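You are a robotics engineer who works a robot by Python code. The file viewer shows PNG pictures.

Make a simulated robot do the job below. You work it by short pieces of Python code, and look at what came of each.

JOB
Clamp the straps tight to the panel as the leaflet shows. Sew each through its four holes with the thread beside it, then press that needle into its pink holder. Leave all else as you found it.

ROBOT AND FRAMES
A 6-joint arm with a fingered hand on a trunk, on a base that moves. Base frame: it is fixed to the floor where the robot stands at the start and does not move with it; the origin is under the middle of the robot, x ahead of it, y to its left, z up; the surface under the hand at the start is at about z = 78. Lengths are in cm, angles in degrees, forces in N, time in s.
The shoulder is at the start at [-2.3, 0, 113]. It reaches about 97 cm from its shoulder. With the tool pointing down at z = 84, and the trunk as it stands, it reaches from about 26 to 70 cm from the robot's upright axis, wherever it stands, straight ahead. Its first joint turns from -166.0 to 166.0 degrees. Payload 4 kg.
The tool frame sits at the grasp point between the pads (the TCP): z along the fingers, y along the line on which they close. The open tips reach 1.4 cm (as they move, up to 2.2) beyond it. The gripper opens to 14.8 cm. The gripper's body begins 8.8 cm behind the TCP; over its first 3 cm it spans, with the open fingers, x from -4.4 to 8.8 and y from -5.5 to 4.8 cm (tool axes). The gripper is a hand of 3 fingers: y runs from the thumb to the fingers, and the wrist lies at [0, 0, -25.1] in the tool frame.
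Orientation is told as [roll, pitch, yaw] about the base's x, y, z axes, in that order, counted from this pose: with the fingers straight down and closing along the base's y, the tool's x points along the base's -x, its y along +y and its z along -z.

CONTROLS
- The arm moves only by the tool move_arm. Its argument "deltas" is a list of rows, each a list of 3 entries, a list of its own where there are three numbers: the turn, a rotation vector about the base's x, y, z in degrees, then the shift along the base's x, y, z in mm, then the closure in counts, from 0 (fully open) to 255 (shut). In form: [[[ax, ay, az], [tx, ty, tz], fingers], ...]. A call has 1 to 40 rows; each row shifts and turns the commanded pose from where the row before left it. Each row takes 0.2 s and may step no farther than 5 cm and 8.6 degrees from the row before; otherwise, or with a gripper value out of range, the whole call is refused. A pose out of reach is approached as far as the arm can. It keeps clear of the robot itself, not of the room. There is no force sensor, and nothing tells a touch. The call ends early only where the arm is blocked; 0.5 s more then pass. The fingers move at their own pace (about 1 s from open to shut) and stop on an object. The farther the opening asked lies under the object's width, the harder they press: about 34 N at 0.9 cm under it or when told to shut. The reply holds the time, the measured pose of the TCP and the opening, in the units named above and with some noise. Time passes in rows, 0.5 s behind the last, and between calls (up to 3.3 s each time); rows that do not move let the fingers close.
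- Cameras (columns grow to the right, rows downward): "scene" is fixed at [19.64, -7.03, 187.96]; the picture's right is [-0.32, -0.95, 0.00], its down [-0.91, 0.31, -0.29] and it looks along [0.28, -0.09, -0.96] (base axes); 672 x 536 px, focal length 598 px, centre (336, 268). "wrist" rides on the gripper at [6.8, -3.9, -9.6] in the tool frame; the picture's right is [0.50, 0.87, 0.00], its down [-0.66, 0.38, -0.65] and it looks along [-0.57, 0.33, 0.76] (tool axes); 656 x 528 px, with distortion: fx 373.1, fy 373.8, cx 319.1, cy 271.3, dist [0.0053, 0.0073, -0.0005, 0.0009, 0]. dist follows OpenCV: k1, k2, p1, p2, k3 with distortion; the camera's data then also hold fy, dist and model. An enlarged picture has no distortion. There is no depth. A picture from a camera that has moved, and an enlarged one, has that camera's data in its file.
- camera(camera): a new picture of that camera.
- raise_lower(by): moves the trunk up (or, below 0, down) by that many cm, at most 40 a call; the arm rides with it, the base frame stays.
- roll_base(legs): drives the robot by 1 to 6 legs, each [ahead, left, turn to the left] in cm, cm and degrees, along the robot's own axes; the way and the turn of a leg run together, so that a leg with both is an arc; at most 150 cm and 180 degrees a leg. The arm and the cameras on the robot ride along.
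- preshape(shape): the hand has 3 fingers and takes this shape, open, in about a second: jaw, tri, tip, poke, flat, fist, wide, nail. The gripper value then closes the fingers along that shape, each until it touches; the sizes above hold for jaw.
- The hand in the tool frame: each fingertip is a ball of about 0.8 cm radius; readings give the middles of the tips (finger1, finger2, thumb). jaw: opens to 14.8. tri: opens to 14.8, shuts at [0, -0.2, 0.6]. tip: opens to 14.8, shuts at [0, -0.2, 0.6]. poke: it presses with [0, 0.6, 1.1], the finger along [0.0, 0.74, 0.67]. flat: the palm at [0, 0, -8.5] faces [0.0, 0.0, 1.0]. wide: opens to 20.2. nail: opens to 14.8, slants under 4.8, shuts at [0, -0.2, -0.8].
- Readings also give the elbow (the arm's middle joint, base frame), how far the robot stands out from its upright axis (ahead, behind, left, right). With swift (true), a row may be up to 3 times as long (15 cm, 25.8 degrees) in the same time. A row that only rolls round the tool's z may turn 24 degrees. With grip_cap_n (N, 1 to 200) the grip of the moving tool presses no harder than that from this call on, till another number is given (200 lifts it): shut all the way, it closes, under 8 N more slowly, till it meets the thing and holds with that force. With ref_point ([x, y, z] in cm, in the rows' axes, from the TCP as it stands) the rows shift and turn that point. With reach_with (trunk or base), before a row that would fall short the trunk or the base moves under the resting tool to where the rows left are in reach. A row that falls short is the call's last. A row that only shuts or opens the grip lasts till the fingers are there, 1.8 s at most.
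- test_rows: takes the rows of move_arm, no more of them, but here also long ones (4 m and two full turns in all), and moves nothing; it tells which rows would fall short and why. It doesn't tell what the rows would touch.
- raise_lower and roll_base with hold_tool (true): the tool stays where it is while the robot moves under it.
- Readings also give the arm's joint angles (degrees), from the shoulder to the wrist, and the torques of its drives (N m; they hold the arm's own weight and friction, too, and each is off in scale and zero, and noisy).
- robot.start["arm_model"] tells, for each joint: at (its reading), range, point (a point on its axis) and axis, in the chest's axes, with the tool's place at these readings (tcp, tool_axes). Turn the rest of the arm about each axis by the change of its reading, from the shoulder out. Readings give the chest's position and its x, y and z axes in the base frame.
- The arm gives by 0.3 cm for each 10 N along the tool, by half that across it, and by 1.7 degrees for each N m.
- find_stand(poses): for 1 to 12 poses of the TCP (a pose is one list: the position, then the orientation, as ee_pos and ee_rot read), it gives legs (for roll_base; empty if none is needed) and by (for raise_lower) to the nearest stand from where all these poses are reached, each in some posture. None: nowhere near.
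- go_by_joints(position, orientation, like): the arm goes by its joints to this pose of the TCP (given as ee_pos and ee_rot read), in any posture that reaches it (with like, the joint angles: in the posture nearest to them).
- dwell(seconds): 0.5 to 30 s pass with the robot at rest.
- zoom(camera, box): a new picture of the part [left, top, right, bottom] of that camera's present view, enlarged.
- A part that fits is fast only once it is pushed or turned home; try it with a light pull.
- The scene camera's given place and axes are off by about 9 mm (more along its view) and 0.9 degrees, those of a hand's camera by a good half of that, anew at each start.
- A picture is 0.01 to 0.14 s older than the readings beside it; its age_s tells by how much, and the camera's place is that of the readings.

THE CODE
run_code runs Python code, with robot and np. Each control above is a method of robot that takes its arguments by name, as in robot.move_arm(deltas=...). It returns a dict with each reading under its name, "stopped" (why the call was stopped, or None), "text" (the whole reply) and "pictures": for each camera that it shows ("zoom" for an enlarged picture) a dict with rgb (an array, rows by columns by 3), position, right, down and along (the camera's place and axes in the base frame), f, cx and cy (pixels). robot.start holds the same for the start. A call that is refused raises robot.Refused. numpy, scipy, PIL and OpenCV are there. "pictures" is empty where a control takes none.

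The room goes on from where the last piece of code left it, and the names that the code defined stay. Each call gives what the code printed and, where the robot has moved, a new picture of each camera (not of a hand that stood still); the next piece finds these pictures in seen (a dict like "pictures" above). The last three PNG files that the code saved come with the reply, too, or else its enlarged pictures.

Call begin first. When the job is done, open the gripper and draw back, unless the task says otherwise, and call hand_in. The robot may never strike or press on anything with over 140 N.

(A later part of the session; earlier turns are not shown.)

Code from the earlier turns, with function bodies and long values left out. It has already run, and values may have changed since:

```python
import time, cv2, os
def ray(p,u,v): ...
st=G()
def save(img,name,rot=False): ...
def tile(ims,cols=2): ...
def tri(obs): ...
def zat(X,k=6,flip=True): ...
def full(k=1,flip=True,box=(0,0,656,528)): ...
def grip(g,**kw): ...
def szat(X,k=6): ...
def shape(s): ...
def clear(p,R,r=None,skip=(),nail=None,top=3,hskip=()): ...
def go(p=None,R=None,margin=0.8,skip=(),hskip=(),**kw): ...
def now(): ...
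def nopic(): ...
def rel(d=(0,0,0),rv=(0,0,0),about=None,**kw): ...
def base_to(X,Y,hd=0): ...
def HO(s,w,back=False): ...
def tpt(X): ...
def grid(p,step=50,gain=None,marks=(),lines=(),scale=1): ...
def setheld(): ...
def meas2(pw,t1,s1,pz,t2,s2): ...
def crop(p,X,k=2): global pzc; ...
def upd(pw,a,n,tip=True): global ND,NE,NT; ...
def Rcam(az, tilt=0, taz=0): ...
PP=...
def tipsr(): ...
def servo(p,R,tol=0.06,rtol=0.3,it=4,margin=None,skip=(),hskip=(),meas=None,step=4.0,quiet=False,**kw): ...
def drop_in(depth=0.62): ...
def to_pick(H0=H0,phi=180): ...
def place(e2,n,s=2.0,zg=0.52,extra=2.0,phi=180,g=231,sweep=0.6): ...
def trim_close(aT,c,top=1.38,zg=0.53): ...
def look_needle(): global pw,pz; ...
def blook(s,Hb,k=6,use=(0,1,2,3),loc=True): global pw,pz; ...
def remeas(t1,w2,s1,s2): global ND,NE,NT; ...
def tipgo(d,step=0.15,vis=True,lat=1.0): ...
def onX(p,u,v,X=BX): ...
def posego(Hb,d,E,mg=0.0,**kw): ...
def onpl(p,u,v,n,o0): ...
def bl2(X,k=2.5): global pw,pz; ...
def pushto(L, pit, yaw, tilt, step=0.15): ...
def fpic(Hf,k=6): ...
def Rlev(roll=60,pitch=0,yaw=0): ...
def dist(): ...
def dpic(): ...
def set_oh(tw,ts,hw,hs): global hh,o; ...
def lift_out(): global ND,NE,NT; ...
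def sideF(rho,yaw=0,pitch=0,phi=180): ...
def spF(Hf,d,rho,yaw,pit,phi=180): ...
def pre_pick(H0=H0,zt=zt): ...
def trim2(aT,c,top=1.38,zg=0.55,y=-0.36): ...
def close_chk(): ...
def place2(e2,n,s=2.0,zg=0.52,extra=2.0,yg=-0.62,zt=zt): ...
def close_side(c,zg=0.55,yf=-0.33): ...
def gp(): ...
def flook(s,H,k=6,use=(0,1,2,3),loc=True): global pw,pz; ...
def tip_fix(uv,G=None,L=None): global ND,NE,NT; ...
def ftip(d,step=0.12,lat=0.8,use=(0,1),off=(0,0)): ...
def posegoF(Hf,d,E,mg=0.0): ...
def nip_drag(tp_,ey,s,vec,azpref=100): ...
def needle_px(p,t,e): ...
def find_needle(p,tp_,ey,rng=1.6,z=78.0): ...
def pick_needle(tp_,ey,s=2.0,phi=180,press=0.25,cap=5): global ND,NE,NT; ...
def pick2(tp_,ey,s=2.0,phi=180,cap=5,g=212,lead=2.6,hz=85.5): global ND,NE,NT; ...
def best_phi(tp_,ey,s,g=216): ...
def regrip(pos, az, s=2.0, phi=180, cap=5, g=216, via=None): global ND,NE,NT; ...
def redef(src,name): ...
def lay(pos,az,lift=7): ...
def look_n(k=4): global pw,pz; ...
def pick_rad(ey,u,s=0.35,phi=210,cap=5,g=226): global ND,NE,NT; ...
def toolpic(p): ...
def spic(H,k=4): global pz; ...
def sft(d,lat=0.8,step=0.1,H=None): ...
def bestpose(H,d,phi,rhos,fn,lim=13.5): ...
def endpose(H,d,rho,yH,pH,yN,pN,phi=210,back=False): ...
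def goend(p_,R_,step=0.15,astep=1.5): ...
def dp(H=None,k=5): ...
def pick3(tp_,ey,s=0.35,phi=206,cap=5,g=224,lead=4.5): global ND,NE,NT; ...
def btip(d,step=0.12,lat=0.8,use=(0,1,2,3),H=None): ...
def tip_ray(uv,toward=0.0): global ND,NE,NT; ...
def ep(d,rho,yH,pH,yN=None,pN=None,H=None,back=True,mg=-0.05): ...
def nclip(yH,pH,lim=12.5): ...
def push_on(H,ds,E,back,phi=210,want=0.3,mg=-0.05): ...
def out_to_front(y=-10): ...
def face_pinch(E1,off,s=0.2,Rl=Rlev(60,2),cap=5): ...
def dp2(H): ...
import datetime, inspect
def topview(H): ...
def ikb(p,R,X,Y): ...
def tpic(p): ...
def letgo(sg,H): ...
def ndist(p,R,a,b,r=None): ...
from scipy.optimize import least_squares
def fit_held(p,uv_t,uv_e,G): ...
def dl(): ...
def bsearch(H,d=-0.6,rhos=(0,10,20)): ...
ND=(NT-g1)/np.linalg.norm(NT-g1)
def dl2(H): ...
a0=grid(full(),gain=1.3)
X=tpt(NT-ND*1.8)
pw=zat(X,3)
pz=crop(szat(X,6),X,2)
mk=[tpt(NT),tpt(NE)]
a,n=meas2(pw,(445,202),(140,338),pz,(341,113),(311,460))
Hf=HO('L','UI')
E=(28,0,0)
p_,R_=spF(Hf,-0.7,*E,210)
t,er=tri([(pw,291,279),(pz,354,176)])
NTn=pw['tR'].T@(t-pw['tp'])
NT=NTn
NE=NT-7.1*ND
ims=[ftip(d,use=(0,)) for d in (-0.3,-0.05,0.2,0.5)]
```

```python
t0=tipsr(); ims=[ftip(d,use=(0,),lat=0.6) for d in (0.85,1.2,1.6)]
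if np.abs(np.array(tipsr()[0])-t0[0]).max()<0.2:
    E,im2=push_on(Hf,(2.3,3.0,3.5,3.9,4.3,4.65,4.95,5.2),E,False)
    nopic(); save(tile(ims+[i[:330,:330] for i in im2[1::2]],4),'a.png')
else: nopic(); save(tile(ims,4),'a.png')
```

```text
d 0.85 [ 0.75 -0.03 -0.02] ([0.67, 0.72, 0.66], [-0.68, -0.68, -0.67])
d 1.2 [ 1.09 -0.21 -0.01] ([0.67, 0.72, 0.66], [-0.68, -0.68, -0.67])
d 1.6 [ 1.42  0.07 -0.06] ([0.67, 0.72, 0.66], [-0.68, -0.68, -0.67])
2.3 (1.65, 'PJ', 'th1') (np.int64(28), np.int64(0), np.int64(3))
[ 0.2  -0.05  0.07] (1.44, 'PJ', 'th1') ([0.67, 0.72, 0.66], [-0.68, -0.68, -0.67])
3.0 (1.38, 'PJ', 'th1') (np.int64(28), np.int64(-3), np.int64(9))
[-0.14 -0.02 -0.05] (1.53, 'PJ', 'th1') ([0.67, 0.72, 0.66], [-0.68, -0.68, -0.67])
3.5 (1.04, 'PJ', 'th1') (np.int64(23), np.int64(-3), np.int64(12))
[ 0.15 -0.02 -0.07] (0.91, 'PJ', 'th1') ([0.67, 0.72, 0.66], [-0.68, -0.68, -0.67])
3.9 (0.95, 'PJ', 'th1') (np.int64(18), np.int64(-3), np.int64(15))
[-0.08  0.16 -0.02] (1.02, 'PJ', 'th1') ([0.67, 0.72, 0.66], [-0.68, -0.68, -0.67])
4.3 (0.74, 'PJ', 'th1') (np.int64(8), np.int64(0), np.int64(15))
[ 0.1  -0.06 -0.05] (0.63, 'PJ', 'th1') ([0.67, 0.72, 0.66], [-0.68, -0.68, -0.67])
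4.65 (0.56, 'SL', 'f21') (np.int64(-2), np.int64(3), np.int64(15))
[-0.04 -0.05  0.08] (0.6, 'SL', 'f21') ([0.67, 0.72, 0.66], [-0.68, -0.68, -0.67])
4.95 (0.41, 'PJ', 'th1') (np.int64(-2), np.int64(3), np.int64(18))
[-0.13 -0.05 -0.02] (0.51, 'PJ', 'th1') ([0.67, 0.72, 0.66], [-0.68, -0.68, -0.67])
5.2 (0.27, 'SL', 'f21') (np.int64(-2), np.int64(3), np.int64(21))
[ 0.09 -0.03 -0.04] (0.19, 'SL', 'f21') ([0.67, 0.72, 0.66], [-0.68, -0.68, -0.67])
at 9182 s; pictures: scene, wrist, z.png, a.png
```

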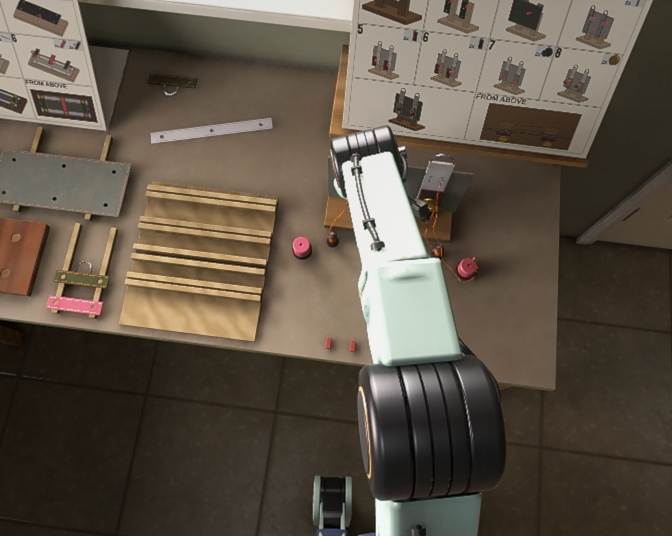

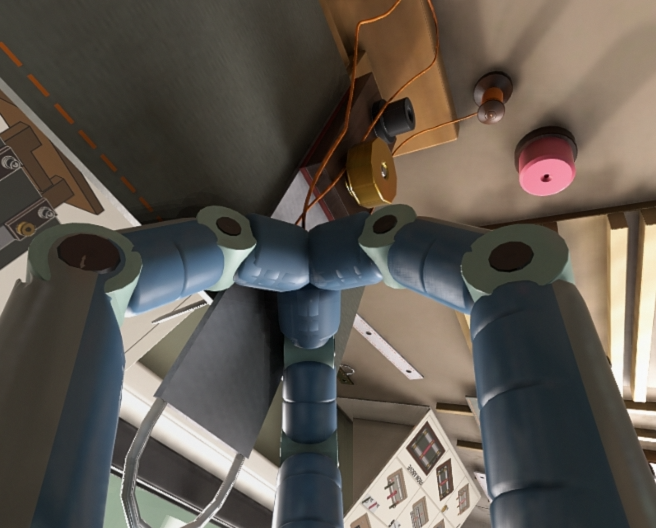

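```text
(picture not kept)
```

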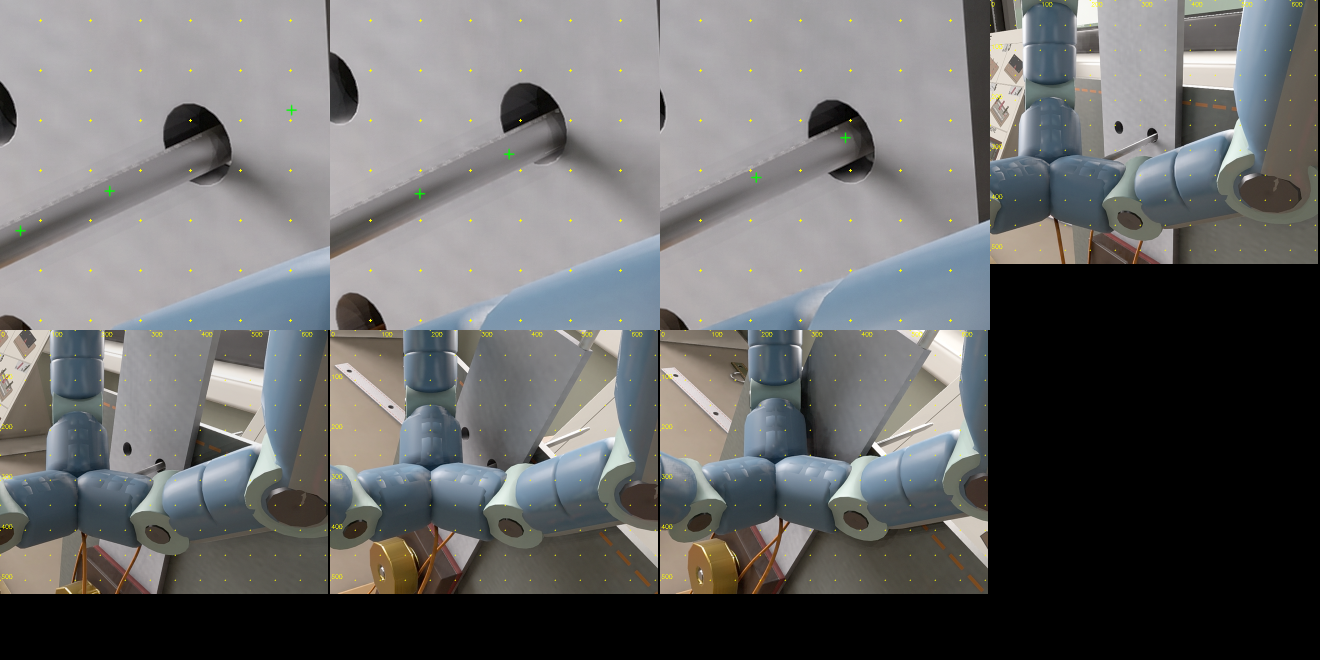

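```python
ims=letgo(1,Hf); rel([-3,0,3],step=1); now(); a0=grid(full(),gain=1.4)
go([52,1,110],Rcam(60),quiet=True); shape('jaw'); grip(231); go([42,-12,112],Rcam(60),quiet=True)
base_to(14.3,2); now(); print(st.tp,st.last['joint angles'])
go([56,2,112],Rcam(60,5,0),quiet=True); go([67.5,2,111],Rcam(60,5,0),quiet=True,margin=0.1); go([68.8,1.5,105],Rcam(60,10,0),margin=0.0,quiet=True,step=1.5); now(); print(st.last['joint angles'])
X=np.array([66,1.8,95.5]); pA=zat(X,2); nopic(); save(tile([a0,grid(pA,gain=1.6,marks=[HO('L','UI',True)])]),'a.png'); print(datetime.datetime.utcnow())
```

```text
Traceback (most recent call last):
  File "code30", line 49, in go
    return mv(p,R,**kw)
  File "code12", line 3, in mv
    return move(None if pW is None else w2b(pW), None if RWt is None else RW@RWt, **kw)
  File "code6", line 18, in move
    r=send(rows_to(st.p,st.R,p,R,g,step,astep,n),**kw)
  File "code18", line 11, in send
    if 'every row is in reach' not in t: raise RuntimeError(t)
                                         ^^^^^^^^^^^^^^^^^^^^^
RuntimeError: would fall short: row 8, 9, 10, 11, 12, 13, 14, 15, 16, 17, 18, 19, 20, 21, 22, 23, 24 (row 8: joint 6 at its end (1 is at the shoulder); short by 0.1 cm and 3.0 degrees; another posture of the arm reaches the last pose; with reach_with the robot looks for a place from which the rows are in reach)
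fingertips at the last pose, as now bent (base frame): [[48.4, -22.6, 110.7], [45.8, -22.7, 110.7], [46.9, -20.3, 110.7]]
at 9193 s; pictures: scene, wrist, 13059_zoom.png, 13065_zoom.png, 13070_zoom.png
```

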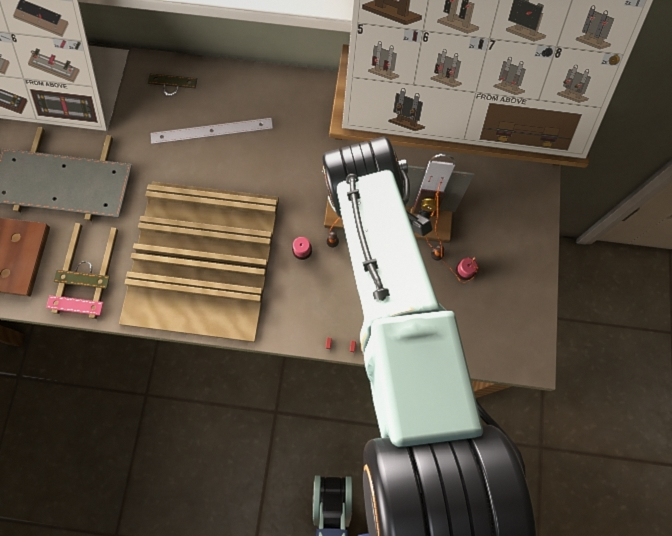

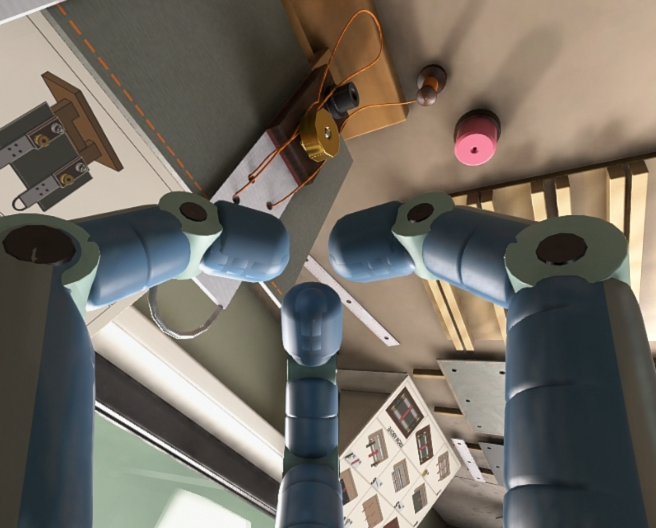

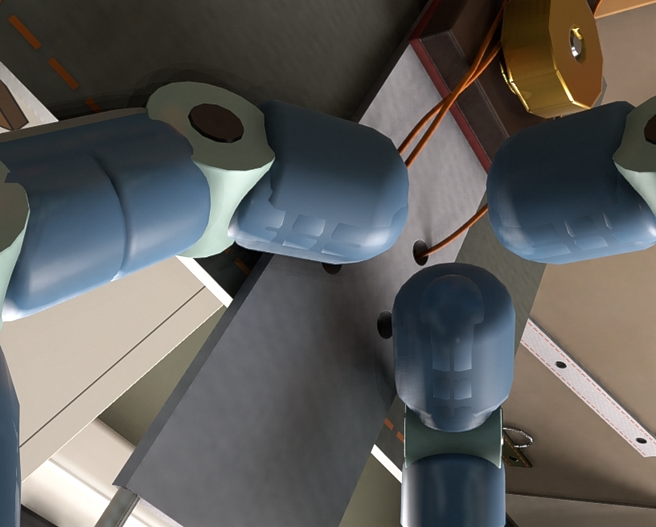

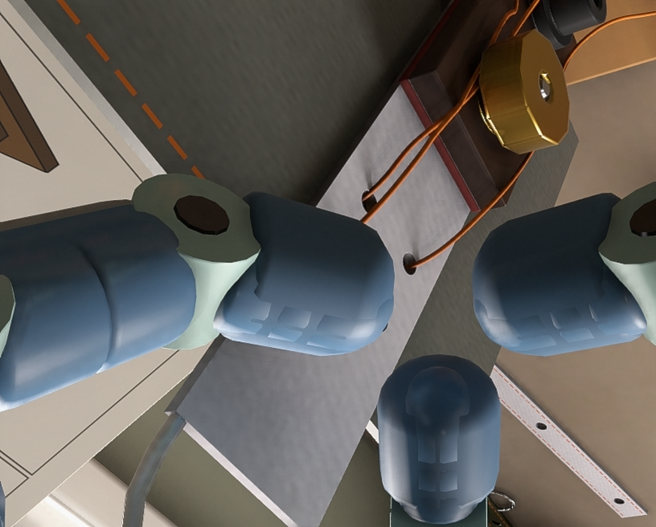

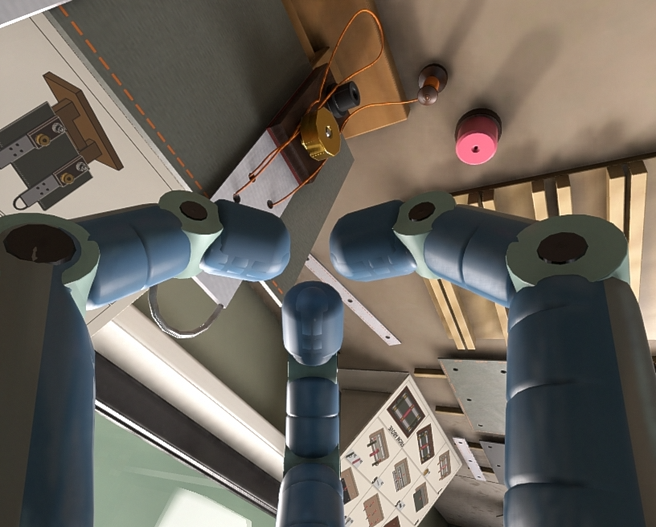

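```python
go([52,1,110],Rcam(150),quiet=True); go([52,1,110],Rcam(60),quiet=True); shape('jaw'); grip(231); go([42,-12,112],Rcam(60),quiet=True)
base_to(14.3,2); now(); print(st.tp,st.last['joint angles'])
go([56,2,112],Rcam(60,5,0),quiet=True); go([67.5,2,111],Rcam(60,5,0),quiet=True,margin=0.1); go([68.8,1.5,105],Rcam(60,10,0),margin=0.0,quiet=True,step=1.5); now(); print(st.last['joint angles'])
X=np.array([66,1.8,95.5]); pA=zat(X,2); go([68.8,3.5,103],Rcam(70,12,0),margin=0.0,quiet=True,step=1.5); now(); pB=zat(X,2); nopic(); save(tile([grid(pA,gain=1.6,marks=[HO('L','UI',True)]),grid(pB,gain=1.6,marks=[HO('L','UI',True)])]),'a.png')
```

```text
base [14.24  2.62  0.  ] 1.879999999999999 None
[ 54.581   0.39  111.696] [5.5, 0.7, 0.0, 103.5, 0.9, 67.1, 56.2]
[3.1, 32.6, 0.0, 65.7, 0.3, 83.1, 58.8]
at 9220 s; pictures: scene, wrist, z.png, a.png
```

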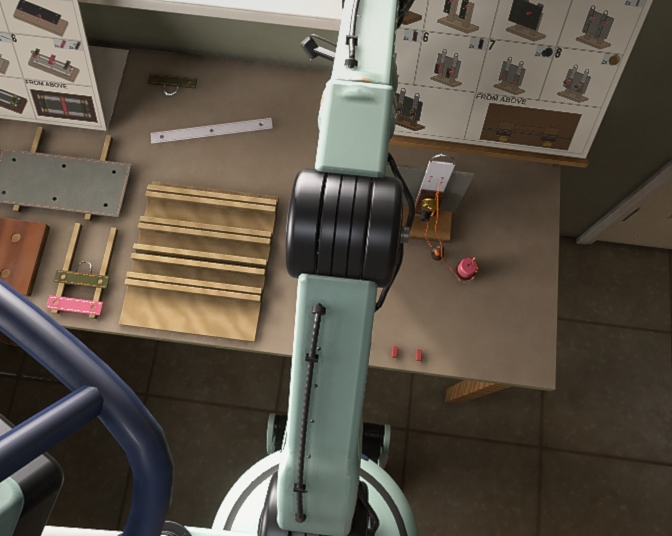

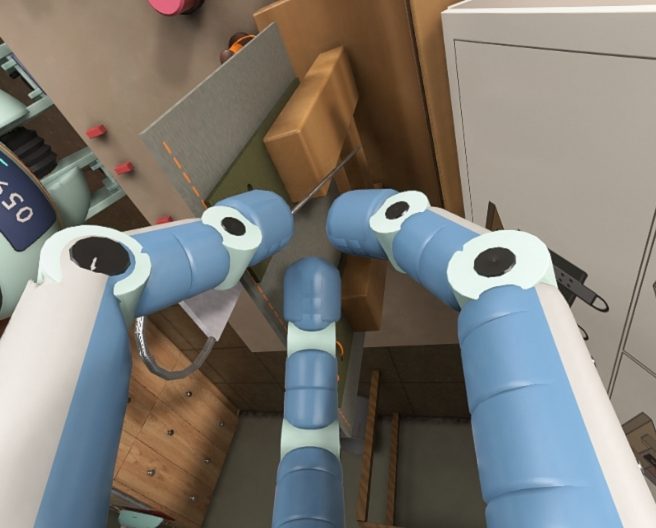

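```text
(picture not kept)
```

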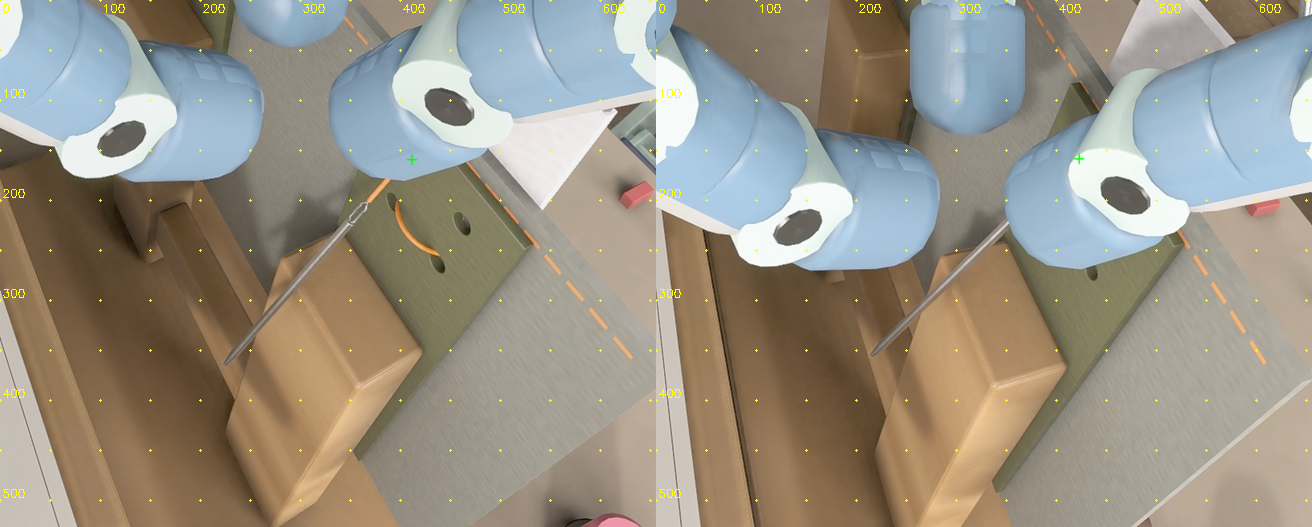

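```python
tip,er=tri([(pA,225,363),(pB,215,355)]); print(tip,er)
oe,de=ray(pA,366,203); ot,dt=ray(pA,225,363); Hu=HO('L','UI',True)
def f(x):
    e=oe+de*x[0]; t=ot+dt*x[1]; u=(t-e)/np.linalg.norm(t-e); k=(94.6-e[2])/u[2]; return np.r_[3*(np.linalg.norm(t-e)-7.1),2*(e[0]+k*u[0]-66.78),0.5*(t-tip)]
x=least_squares(f,[np.linalg.norm(Hu-oe),np.linalg.norm(tip-ot)]).x; eye=oe+de*x[0]; tip2=ot+dt*x[1]; u=(tip2-eye)/np.linalg.norm(tip2-eye); print(eye,tip2,u,f(x).round(2))
c=eye+u*(95.8-eye[2])/u[2]; Rp=Rcam(60,19,0); tgt=c-Rp@PP; print(c,clear(tgt,Rp))
go(tgt+Rp@[0,0,-3.5],Rp,margin=0.0,quiet=True,step=1); servo(tgt+Rp@[0,0,-2.0],Rp,it=1,step=0.5); mk=[eye,c,tip2]; pC=zat(c,2.5); nopic(); save(grid(pC,gain=1.5,marks=mk),'a.png'); print([ndist(tgt+Rp@[0,0,-k],Rp,eye,tip2) for k in (0,0.5,1,1.5,2)])
```

```text
[68.397  1.585 91.245] [0.011, 0.011]
[65.24   1.625 97.681] [68.407  1.606 91.324] [ 0.446 -0.003 -0.895] [ 0.01 -0.01  0.01  0.01  0.04]
[66.177  1.619 95.8  ] [(0.31, 'GL', 'thtip'), (0.39, 'postL', 'thtip'), (0.61, 'PJ', 'f2tip')]
servo 1 at [67.37  1.45 98.23] err [ 0.04  0.17 -0.1 ] [-0.29  0.32  0.  ] w 1.45
[(np.float64(0.34), 'thtip'), (np.float64(0.33), 'thtip'), (np.float64(0.42), 'thtip'), (np.float64(0.56), 'thtip'), (np.float64(0.75), 'thtip')]
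at 9227 s; pictures: scene, wrist, z.png, a.png
```

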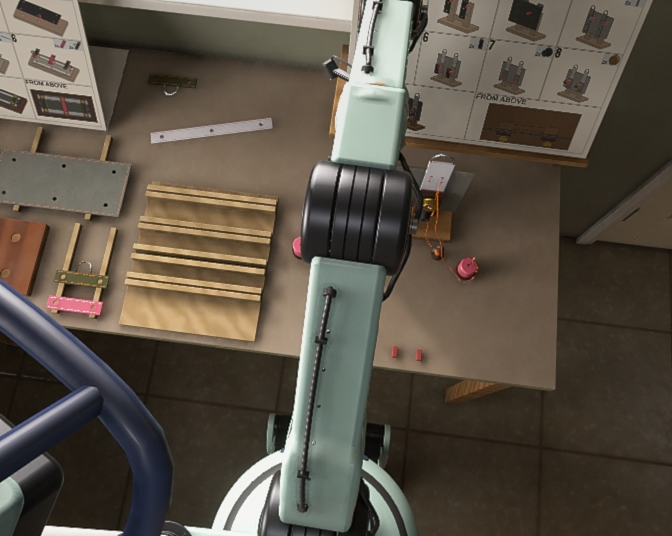

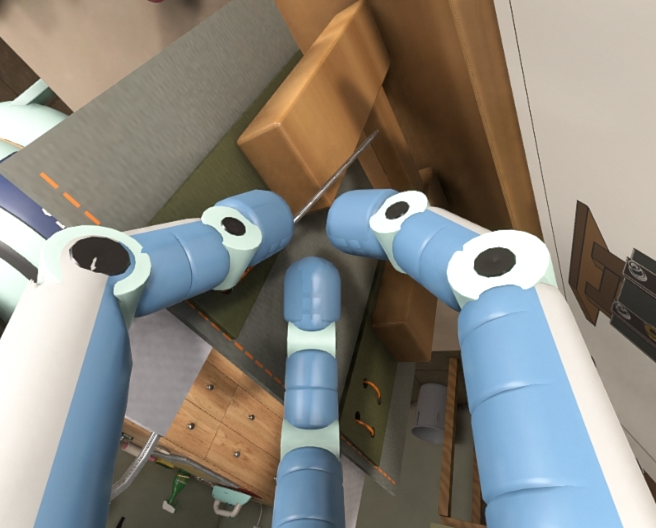

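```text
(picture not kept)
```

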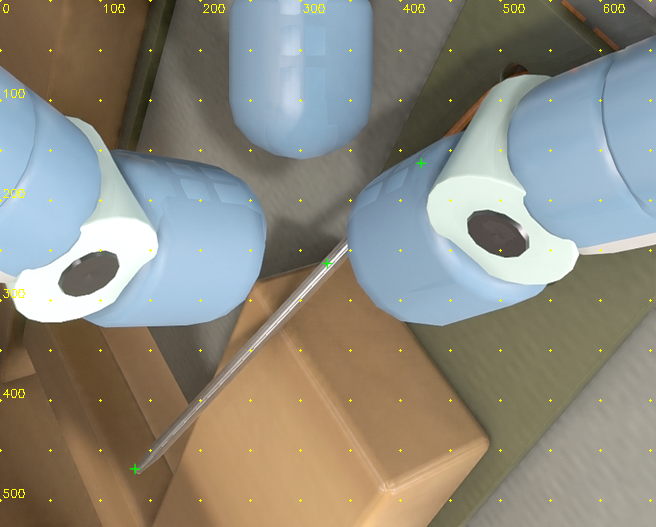

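```python
servo(tgt,Rp,it=1,step=0.3); grip(255,grip_cap_n=3); robot.dwell(seconds=0.6); now(); print(tipsr())
rel([1.0,0.3,1.5],step=0.3); now(); a0=grid(zat(st.tp+[0,0,-2],1.6),gain=1.5); rel([0.8,3.0,1.5],step=0.5); go([68.8,16,99],Rcam(60,8,0),quiet=True,step=0.8,margin=0.1); go([68,26,98],Rcam(60,0,0),quiet=True,step=0.8); now(); print(tipsr()); pw=zat(st.tp+[0,0,-2],1.6); pz=szat(st.tp+[0,-3,-3],5); nopic(); save(tile([a0,grid(pw,gain=1.4),grid(pz,gain=1.3),grid(szat(np.array([61,2,90]),5),gain=1.3)]),'a.png')
```

```text
servo 1 at [66.91  1.7  96.24] err [-0.16 -0.08 -0.  ] [-0.18  0.29 -0.  ] w 1.45
([0.46, 0.76, 0.8], [0.5, 0.61, 0.64])
([0.45, 0.65, 0.7], [0.49, 0.58, 0.58])
at 9248 s; pictures: scene, wrist, z.png, a.png
```

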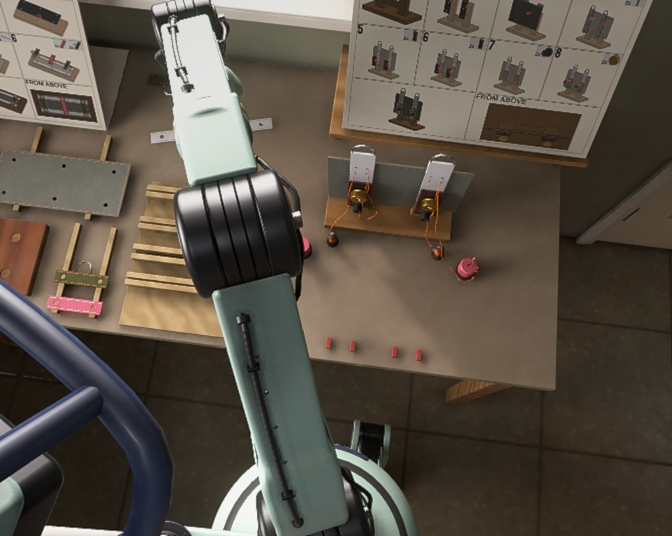

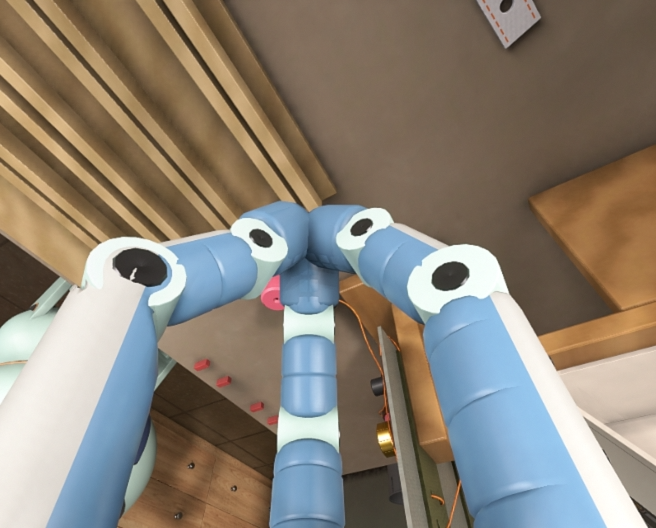

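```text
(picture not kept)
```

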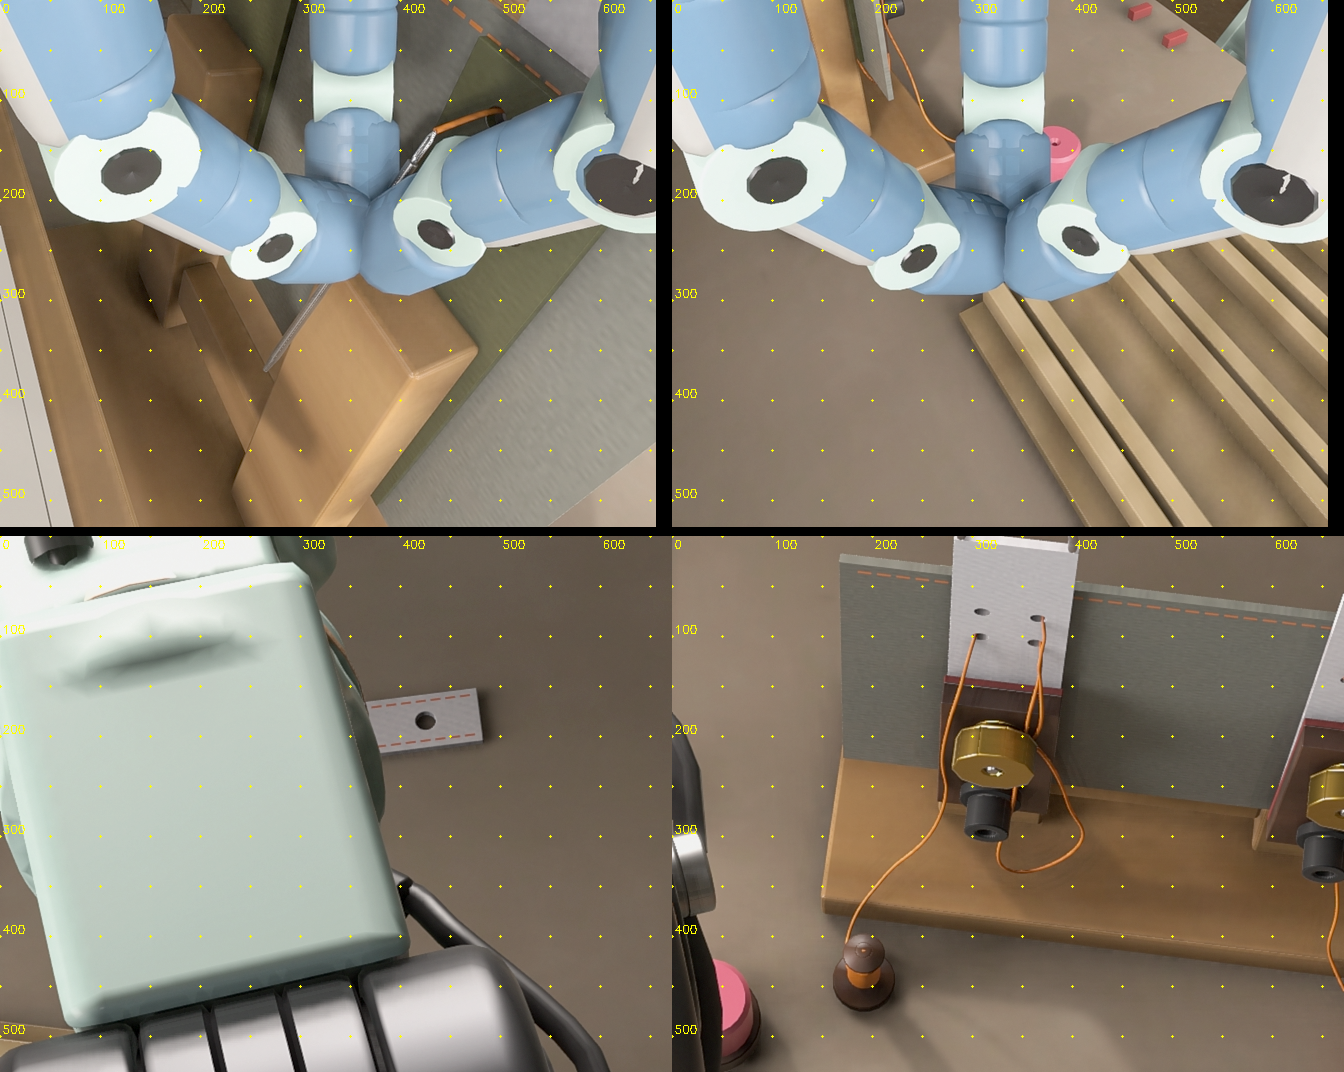

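```python
grip(231); go([68.5,12,99],Rcam(75,5,0),quiet=True,margin=0.1); now(); pA=full(); go([68.8,3.5,103],Rcam(60,12,0),margin=0.0,quiet=True,step=2); now(); pB=full(); nopic(); save(tile([grid(pA,gain=1.5),grid(pB,gain=1.5)]),'a.png')
```

```text
at 9257 s; pictures: scene, wrist, z.png, a.png
```

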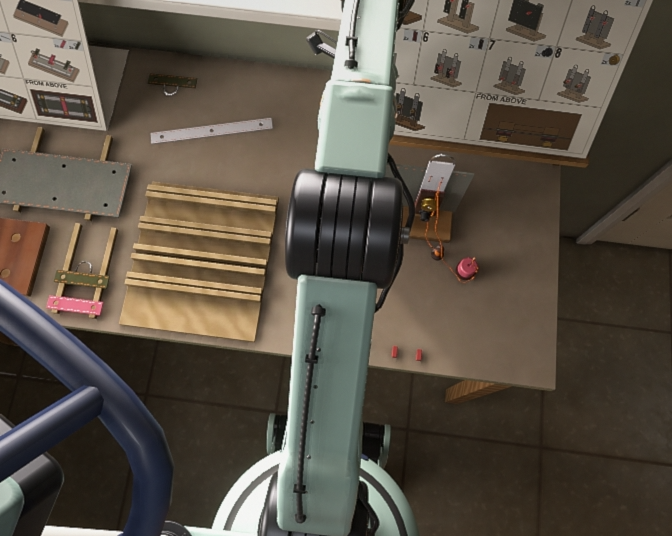

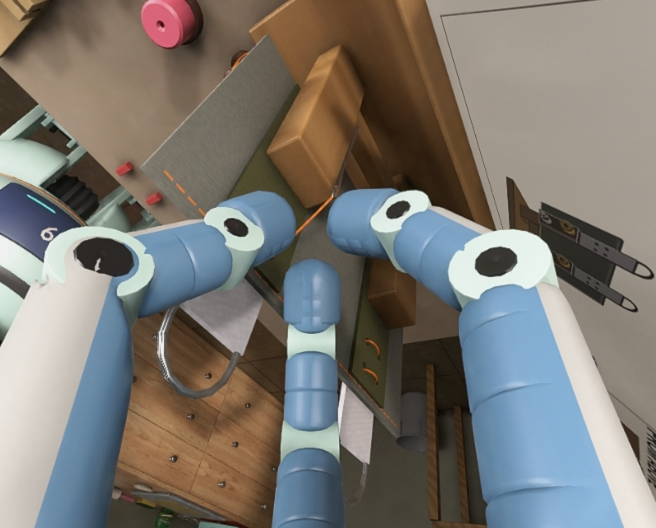

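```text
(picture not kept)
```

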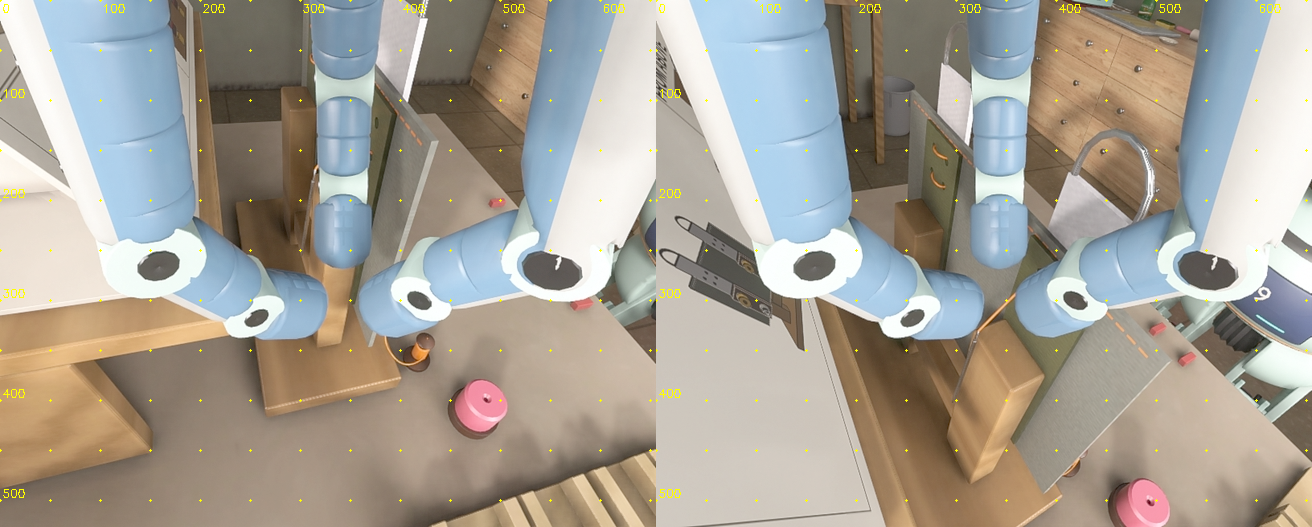

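```python
Pe,er=tri([(pA,318,168),(pB,323,332)]); o_,d_=ray(pB,323,332); Pe2=o_+d_*(66.72-o_[0])/d_[0]; print(Pe,er,Pe2)
Pe=Pe2; Ph=np.array([64.53,1.75,99.25]); c=Pe+(Ph-Pe)*(96.1-Pe[2])/(Ph[2]-Pe[2]); Rp=Rcam(60,19,0); tgt=c-Rp@PP+[-0.12,0,-0.05]; print(c,clear(tgt,Rp))
go(tgt+Rp@[0,0,-3.5],Rp,margin=0.0,quiet=True,step=1); servo(tgt+Rp@[0,0,-1.8],Rp,it=1,step=0.5); mk=[Ph,c,Pe]; a0=grid(zat(c,3),gain=1.5,marks=mk)
servo(tgt,Rp,it=2,step=0.3); pC=zat(c,3); nopic(); save(tile([a0,grid(pC,gain=1.5,marks=mk)]),'a.png')
```

```text
[66.624  1.459 95.269] [0.074, 0.074] [66.72   1.501 95.296]
[66.275  1.552 96.1  ] [(0.29, 'GL', 'thtip'), (0.59, 'PJ', 'f2tip'), (0.64, 'postL', 'thtip')]
servo 1 at [67.3   1.45 98.1 ] err [0.01 0.1  0.09] [-0.19  0.03  0.14] w 1.44
servo 2 at [66.49  1.71 96.58] err [ 0.24 -0.16 -0.1 ] [ 0.12 -0.   -0.28] w 1.44
at 9269 s; pictures: scene, wrist, z.png, a.png
```

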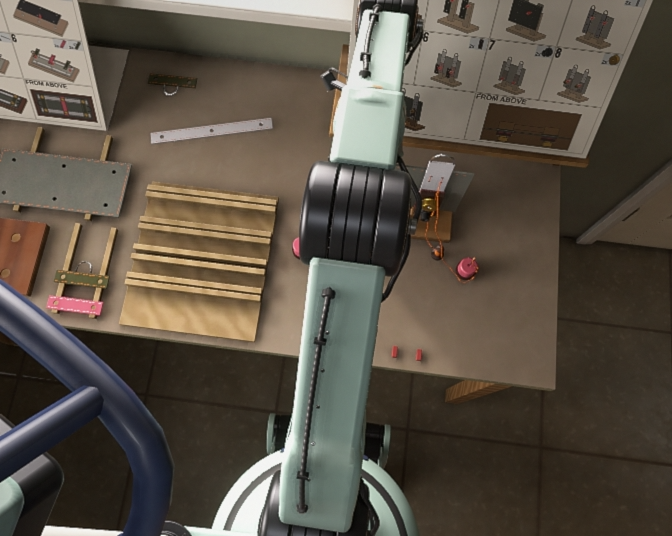

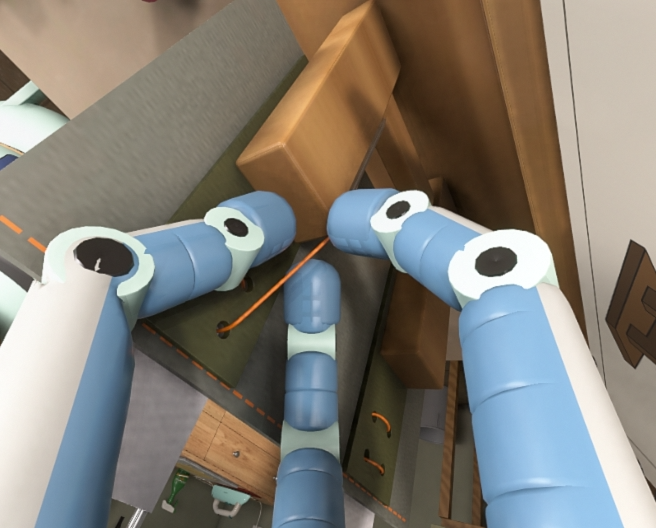

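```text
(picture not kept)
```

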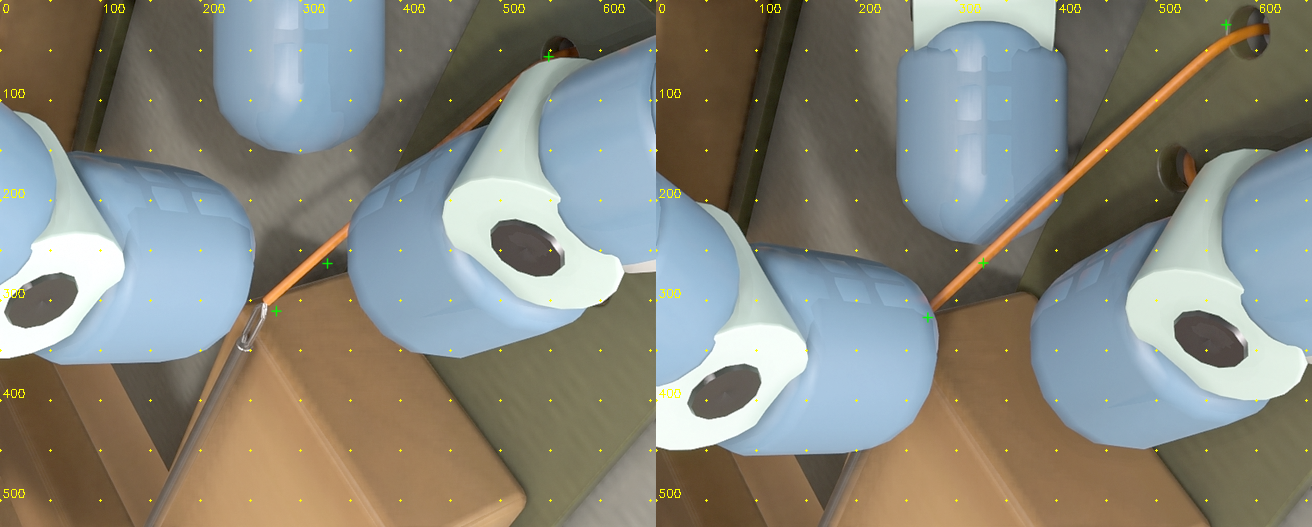

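```python
grip(255,grip_cap_n=7); robot.dwell(seconds=0.6); now(); print(tipsr())
rel([1.2,0.0,1.5],step=0.3); rel([0.9,1.0,2.0],step=0.4); now(); a0=grid(full(),gain=1.5); go([69,7,101],Rcam(60,12,0),quiet=True,step=0.6,margin=0.1); now(); a1=grid(full(),gain=1.5); print(tipsr()); nopic(); save(tile([a0,a1]),'a.png')
```

```text
([0.62, 0.72, 0.46], [0.75, 0.69, 0.7])
([0.62, 0.72, 0.46], [0.75, 0.69, 0.7])
at 9282 s; pictures: scene, wrist, z.png, a.png
```

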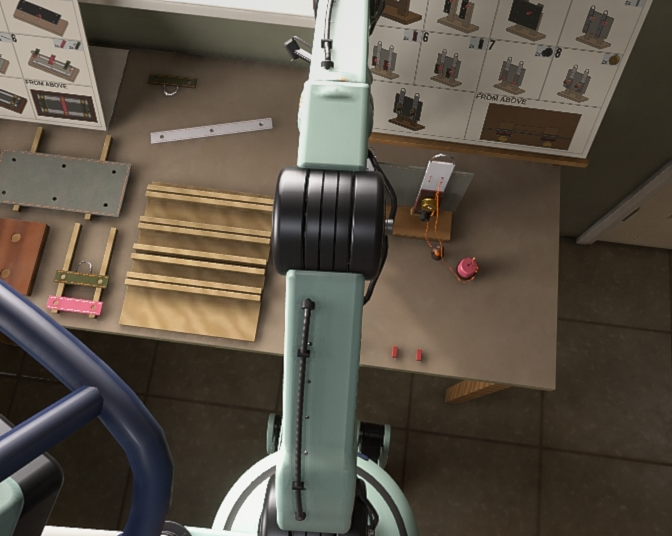

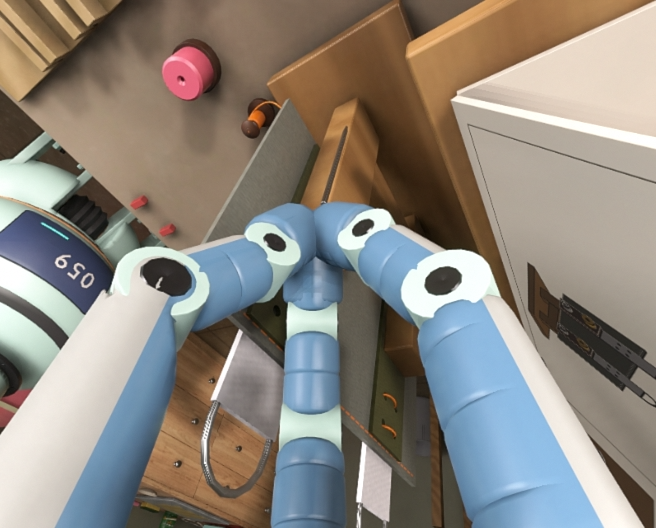

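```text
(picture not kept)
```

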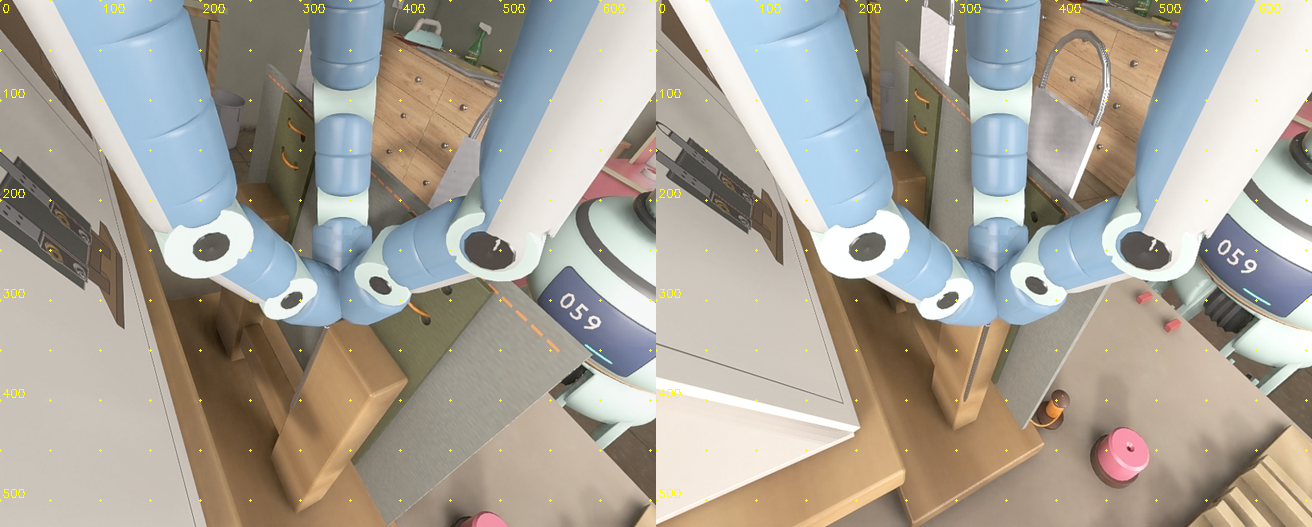

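```python
Hu=HO('L','UI',True)
def dl3():
    now(); print('drawn %.1f'%np.linalg.norm(tpt([0,0,0.6])-Hu),tipsr()); return np.vstack([grid(szat(np.array([61,2.5,90]),5),gain=1.3)[:,170:500],cv2.resize(grid(full(),gain=1.3),(330,266))])
go([68.5,18,99],Rcam(60,5,0),quiet=True,step=0.8,margin=0.1); go([67,28,99],Rcam(60,0,0),quiet=True,step=0.8); ims=[dl3()]
for P_,t_ in (([66.5,35,99],8),([66,39,99],12),([65.5,41.5,99],14)):
    go(P_,Rcam(60,t_,225),quiet=True,step=0.6); ims.append(dl3())
nopic(); save(tile(ims,4),'a.png')
```

```text
drawn 26.5 ([0.57, 0.72, 0.46], [0.83, 0.69, 0.7])
drawn 33.3 ([0.58, 0.72, 0.46], [0.82, 0.69, 0.7])
Traceback (most recent call last):
  File "code747", line 6, in <module>
    go(P_,Rcam(60,t_,225),quiet=True,step=0.6); ims.append(dl3())
    ~~^^^^^^^^^^^^^^^^^^^^^^^^^^^^^^^^^^^^^^^^
  File "code30", line 48, in go
    if c[0]<margin: raise RuntimeError('clearance %s'%(c,))
                    ^^^^^^^^^^^^^^^^^^^^^^^^^^^^^^^^^^^^^^^
RuntimeError: clearance (0.78, 'leaf2', 'cam')
at 9292 s; pictures: scene, wrist, 13197_zoom.png, 13202_zoom.png, 13203_zoom.png
```

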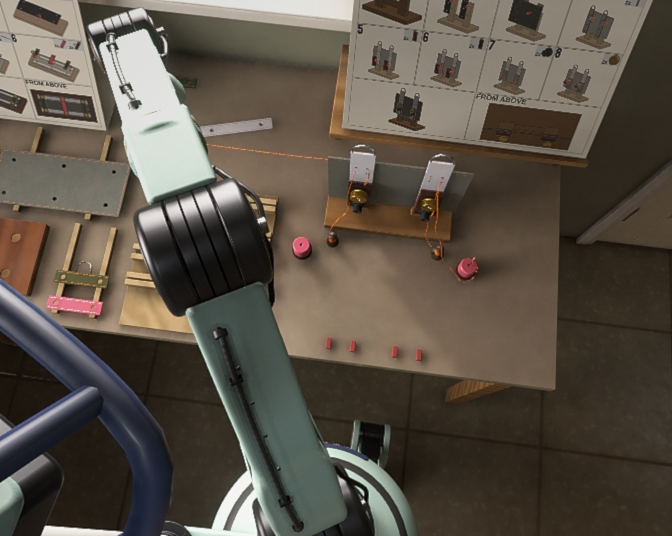

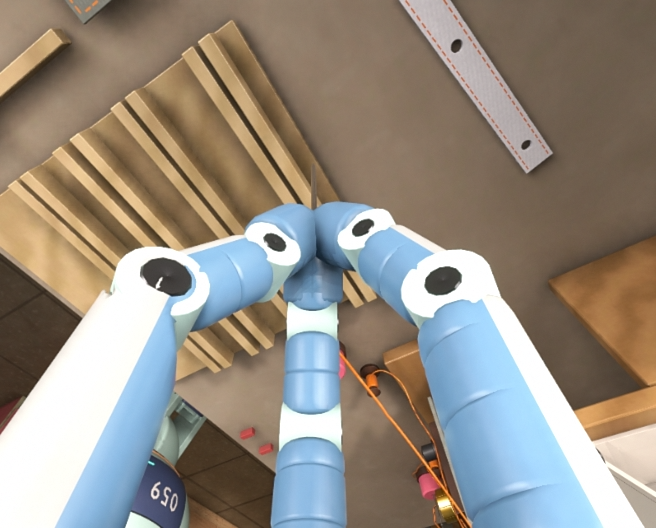

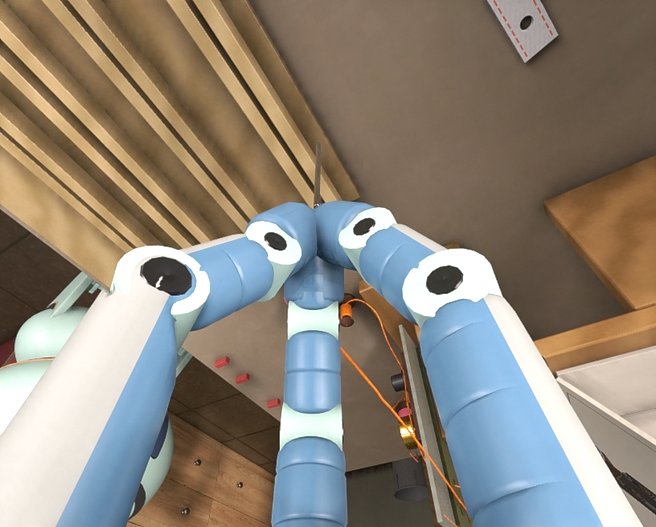

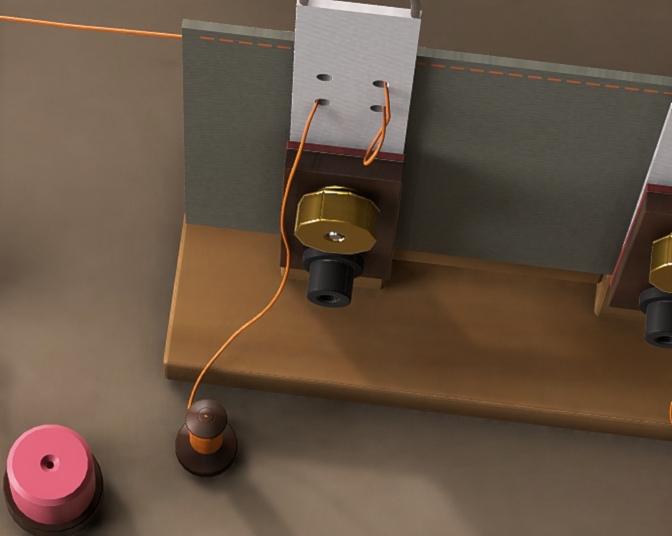

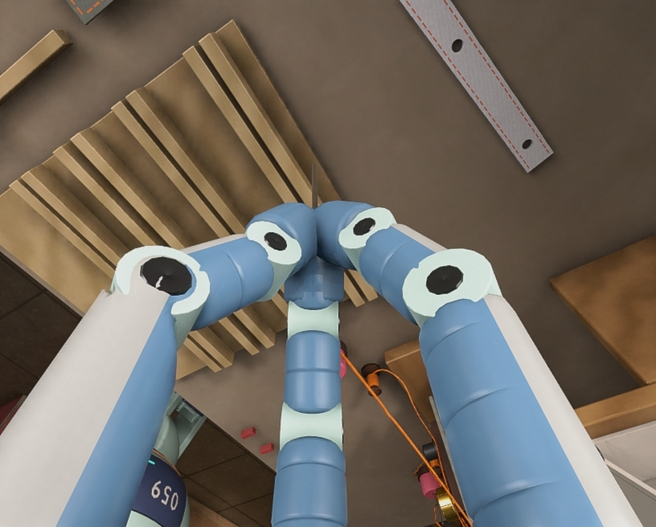

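```python
ims=[]
for P_,t_ in (([65.3,38.5,99],12),([65,40.5,99],14),([65,42,99],15)):
    go(P_,Rcam(100,t_,225),quiet=True,step=0.4,astep=5); ims.append(dl3())
nopic(); save(tile(ims,4),'a.png')
```

```text
drawn 36.9 ([0.49, 0.72, 0.46], [0.73, 0.69, 0.7])
drawn 39.0 ([0.49, 0.72, 0.46], [0.73, 0.69, 0.7])
drawn 40.3 ([0.49, 0.72, 0.46], [0.73, 0.69, 0.7])
at 9299 s; pictures: scene, wrist, z.png, a.png
```

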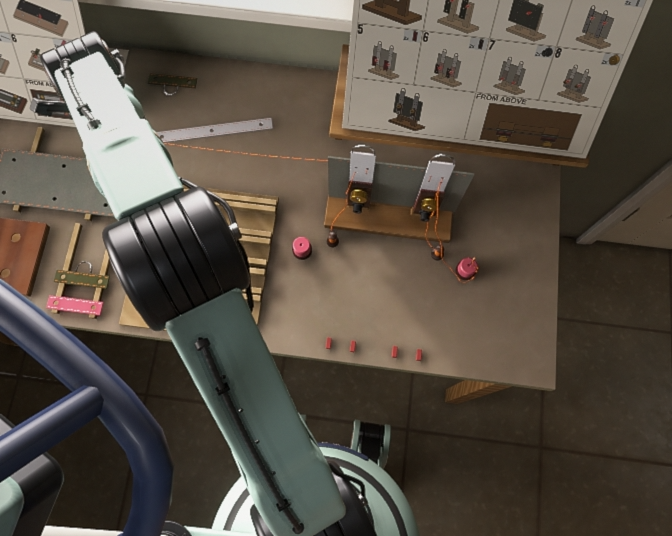

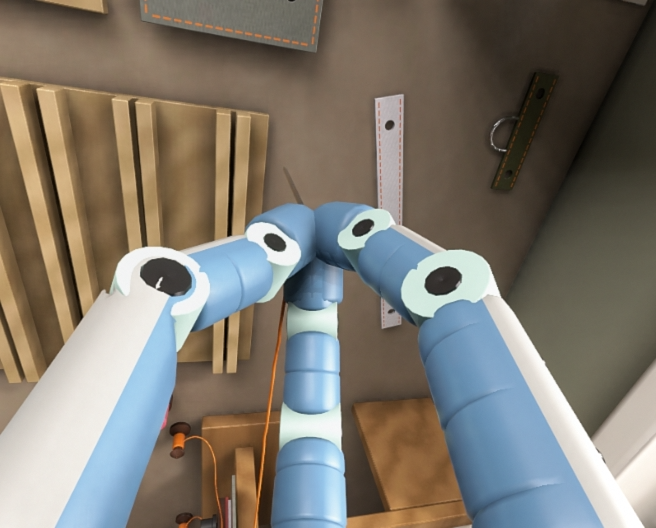

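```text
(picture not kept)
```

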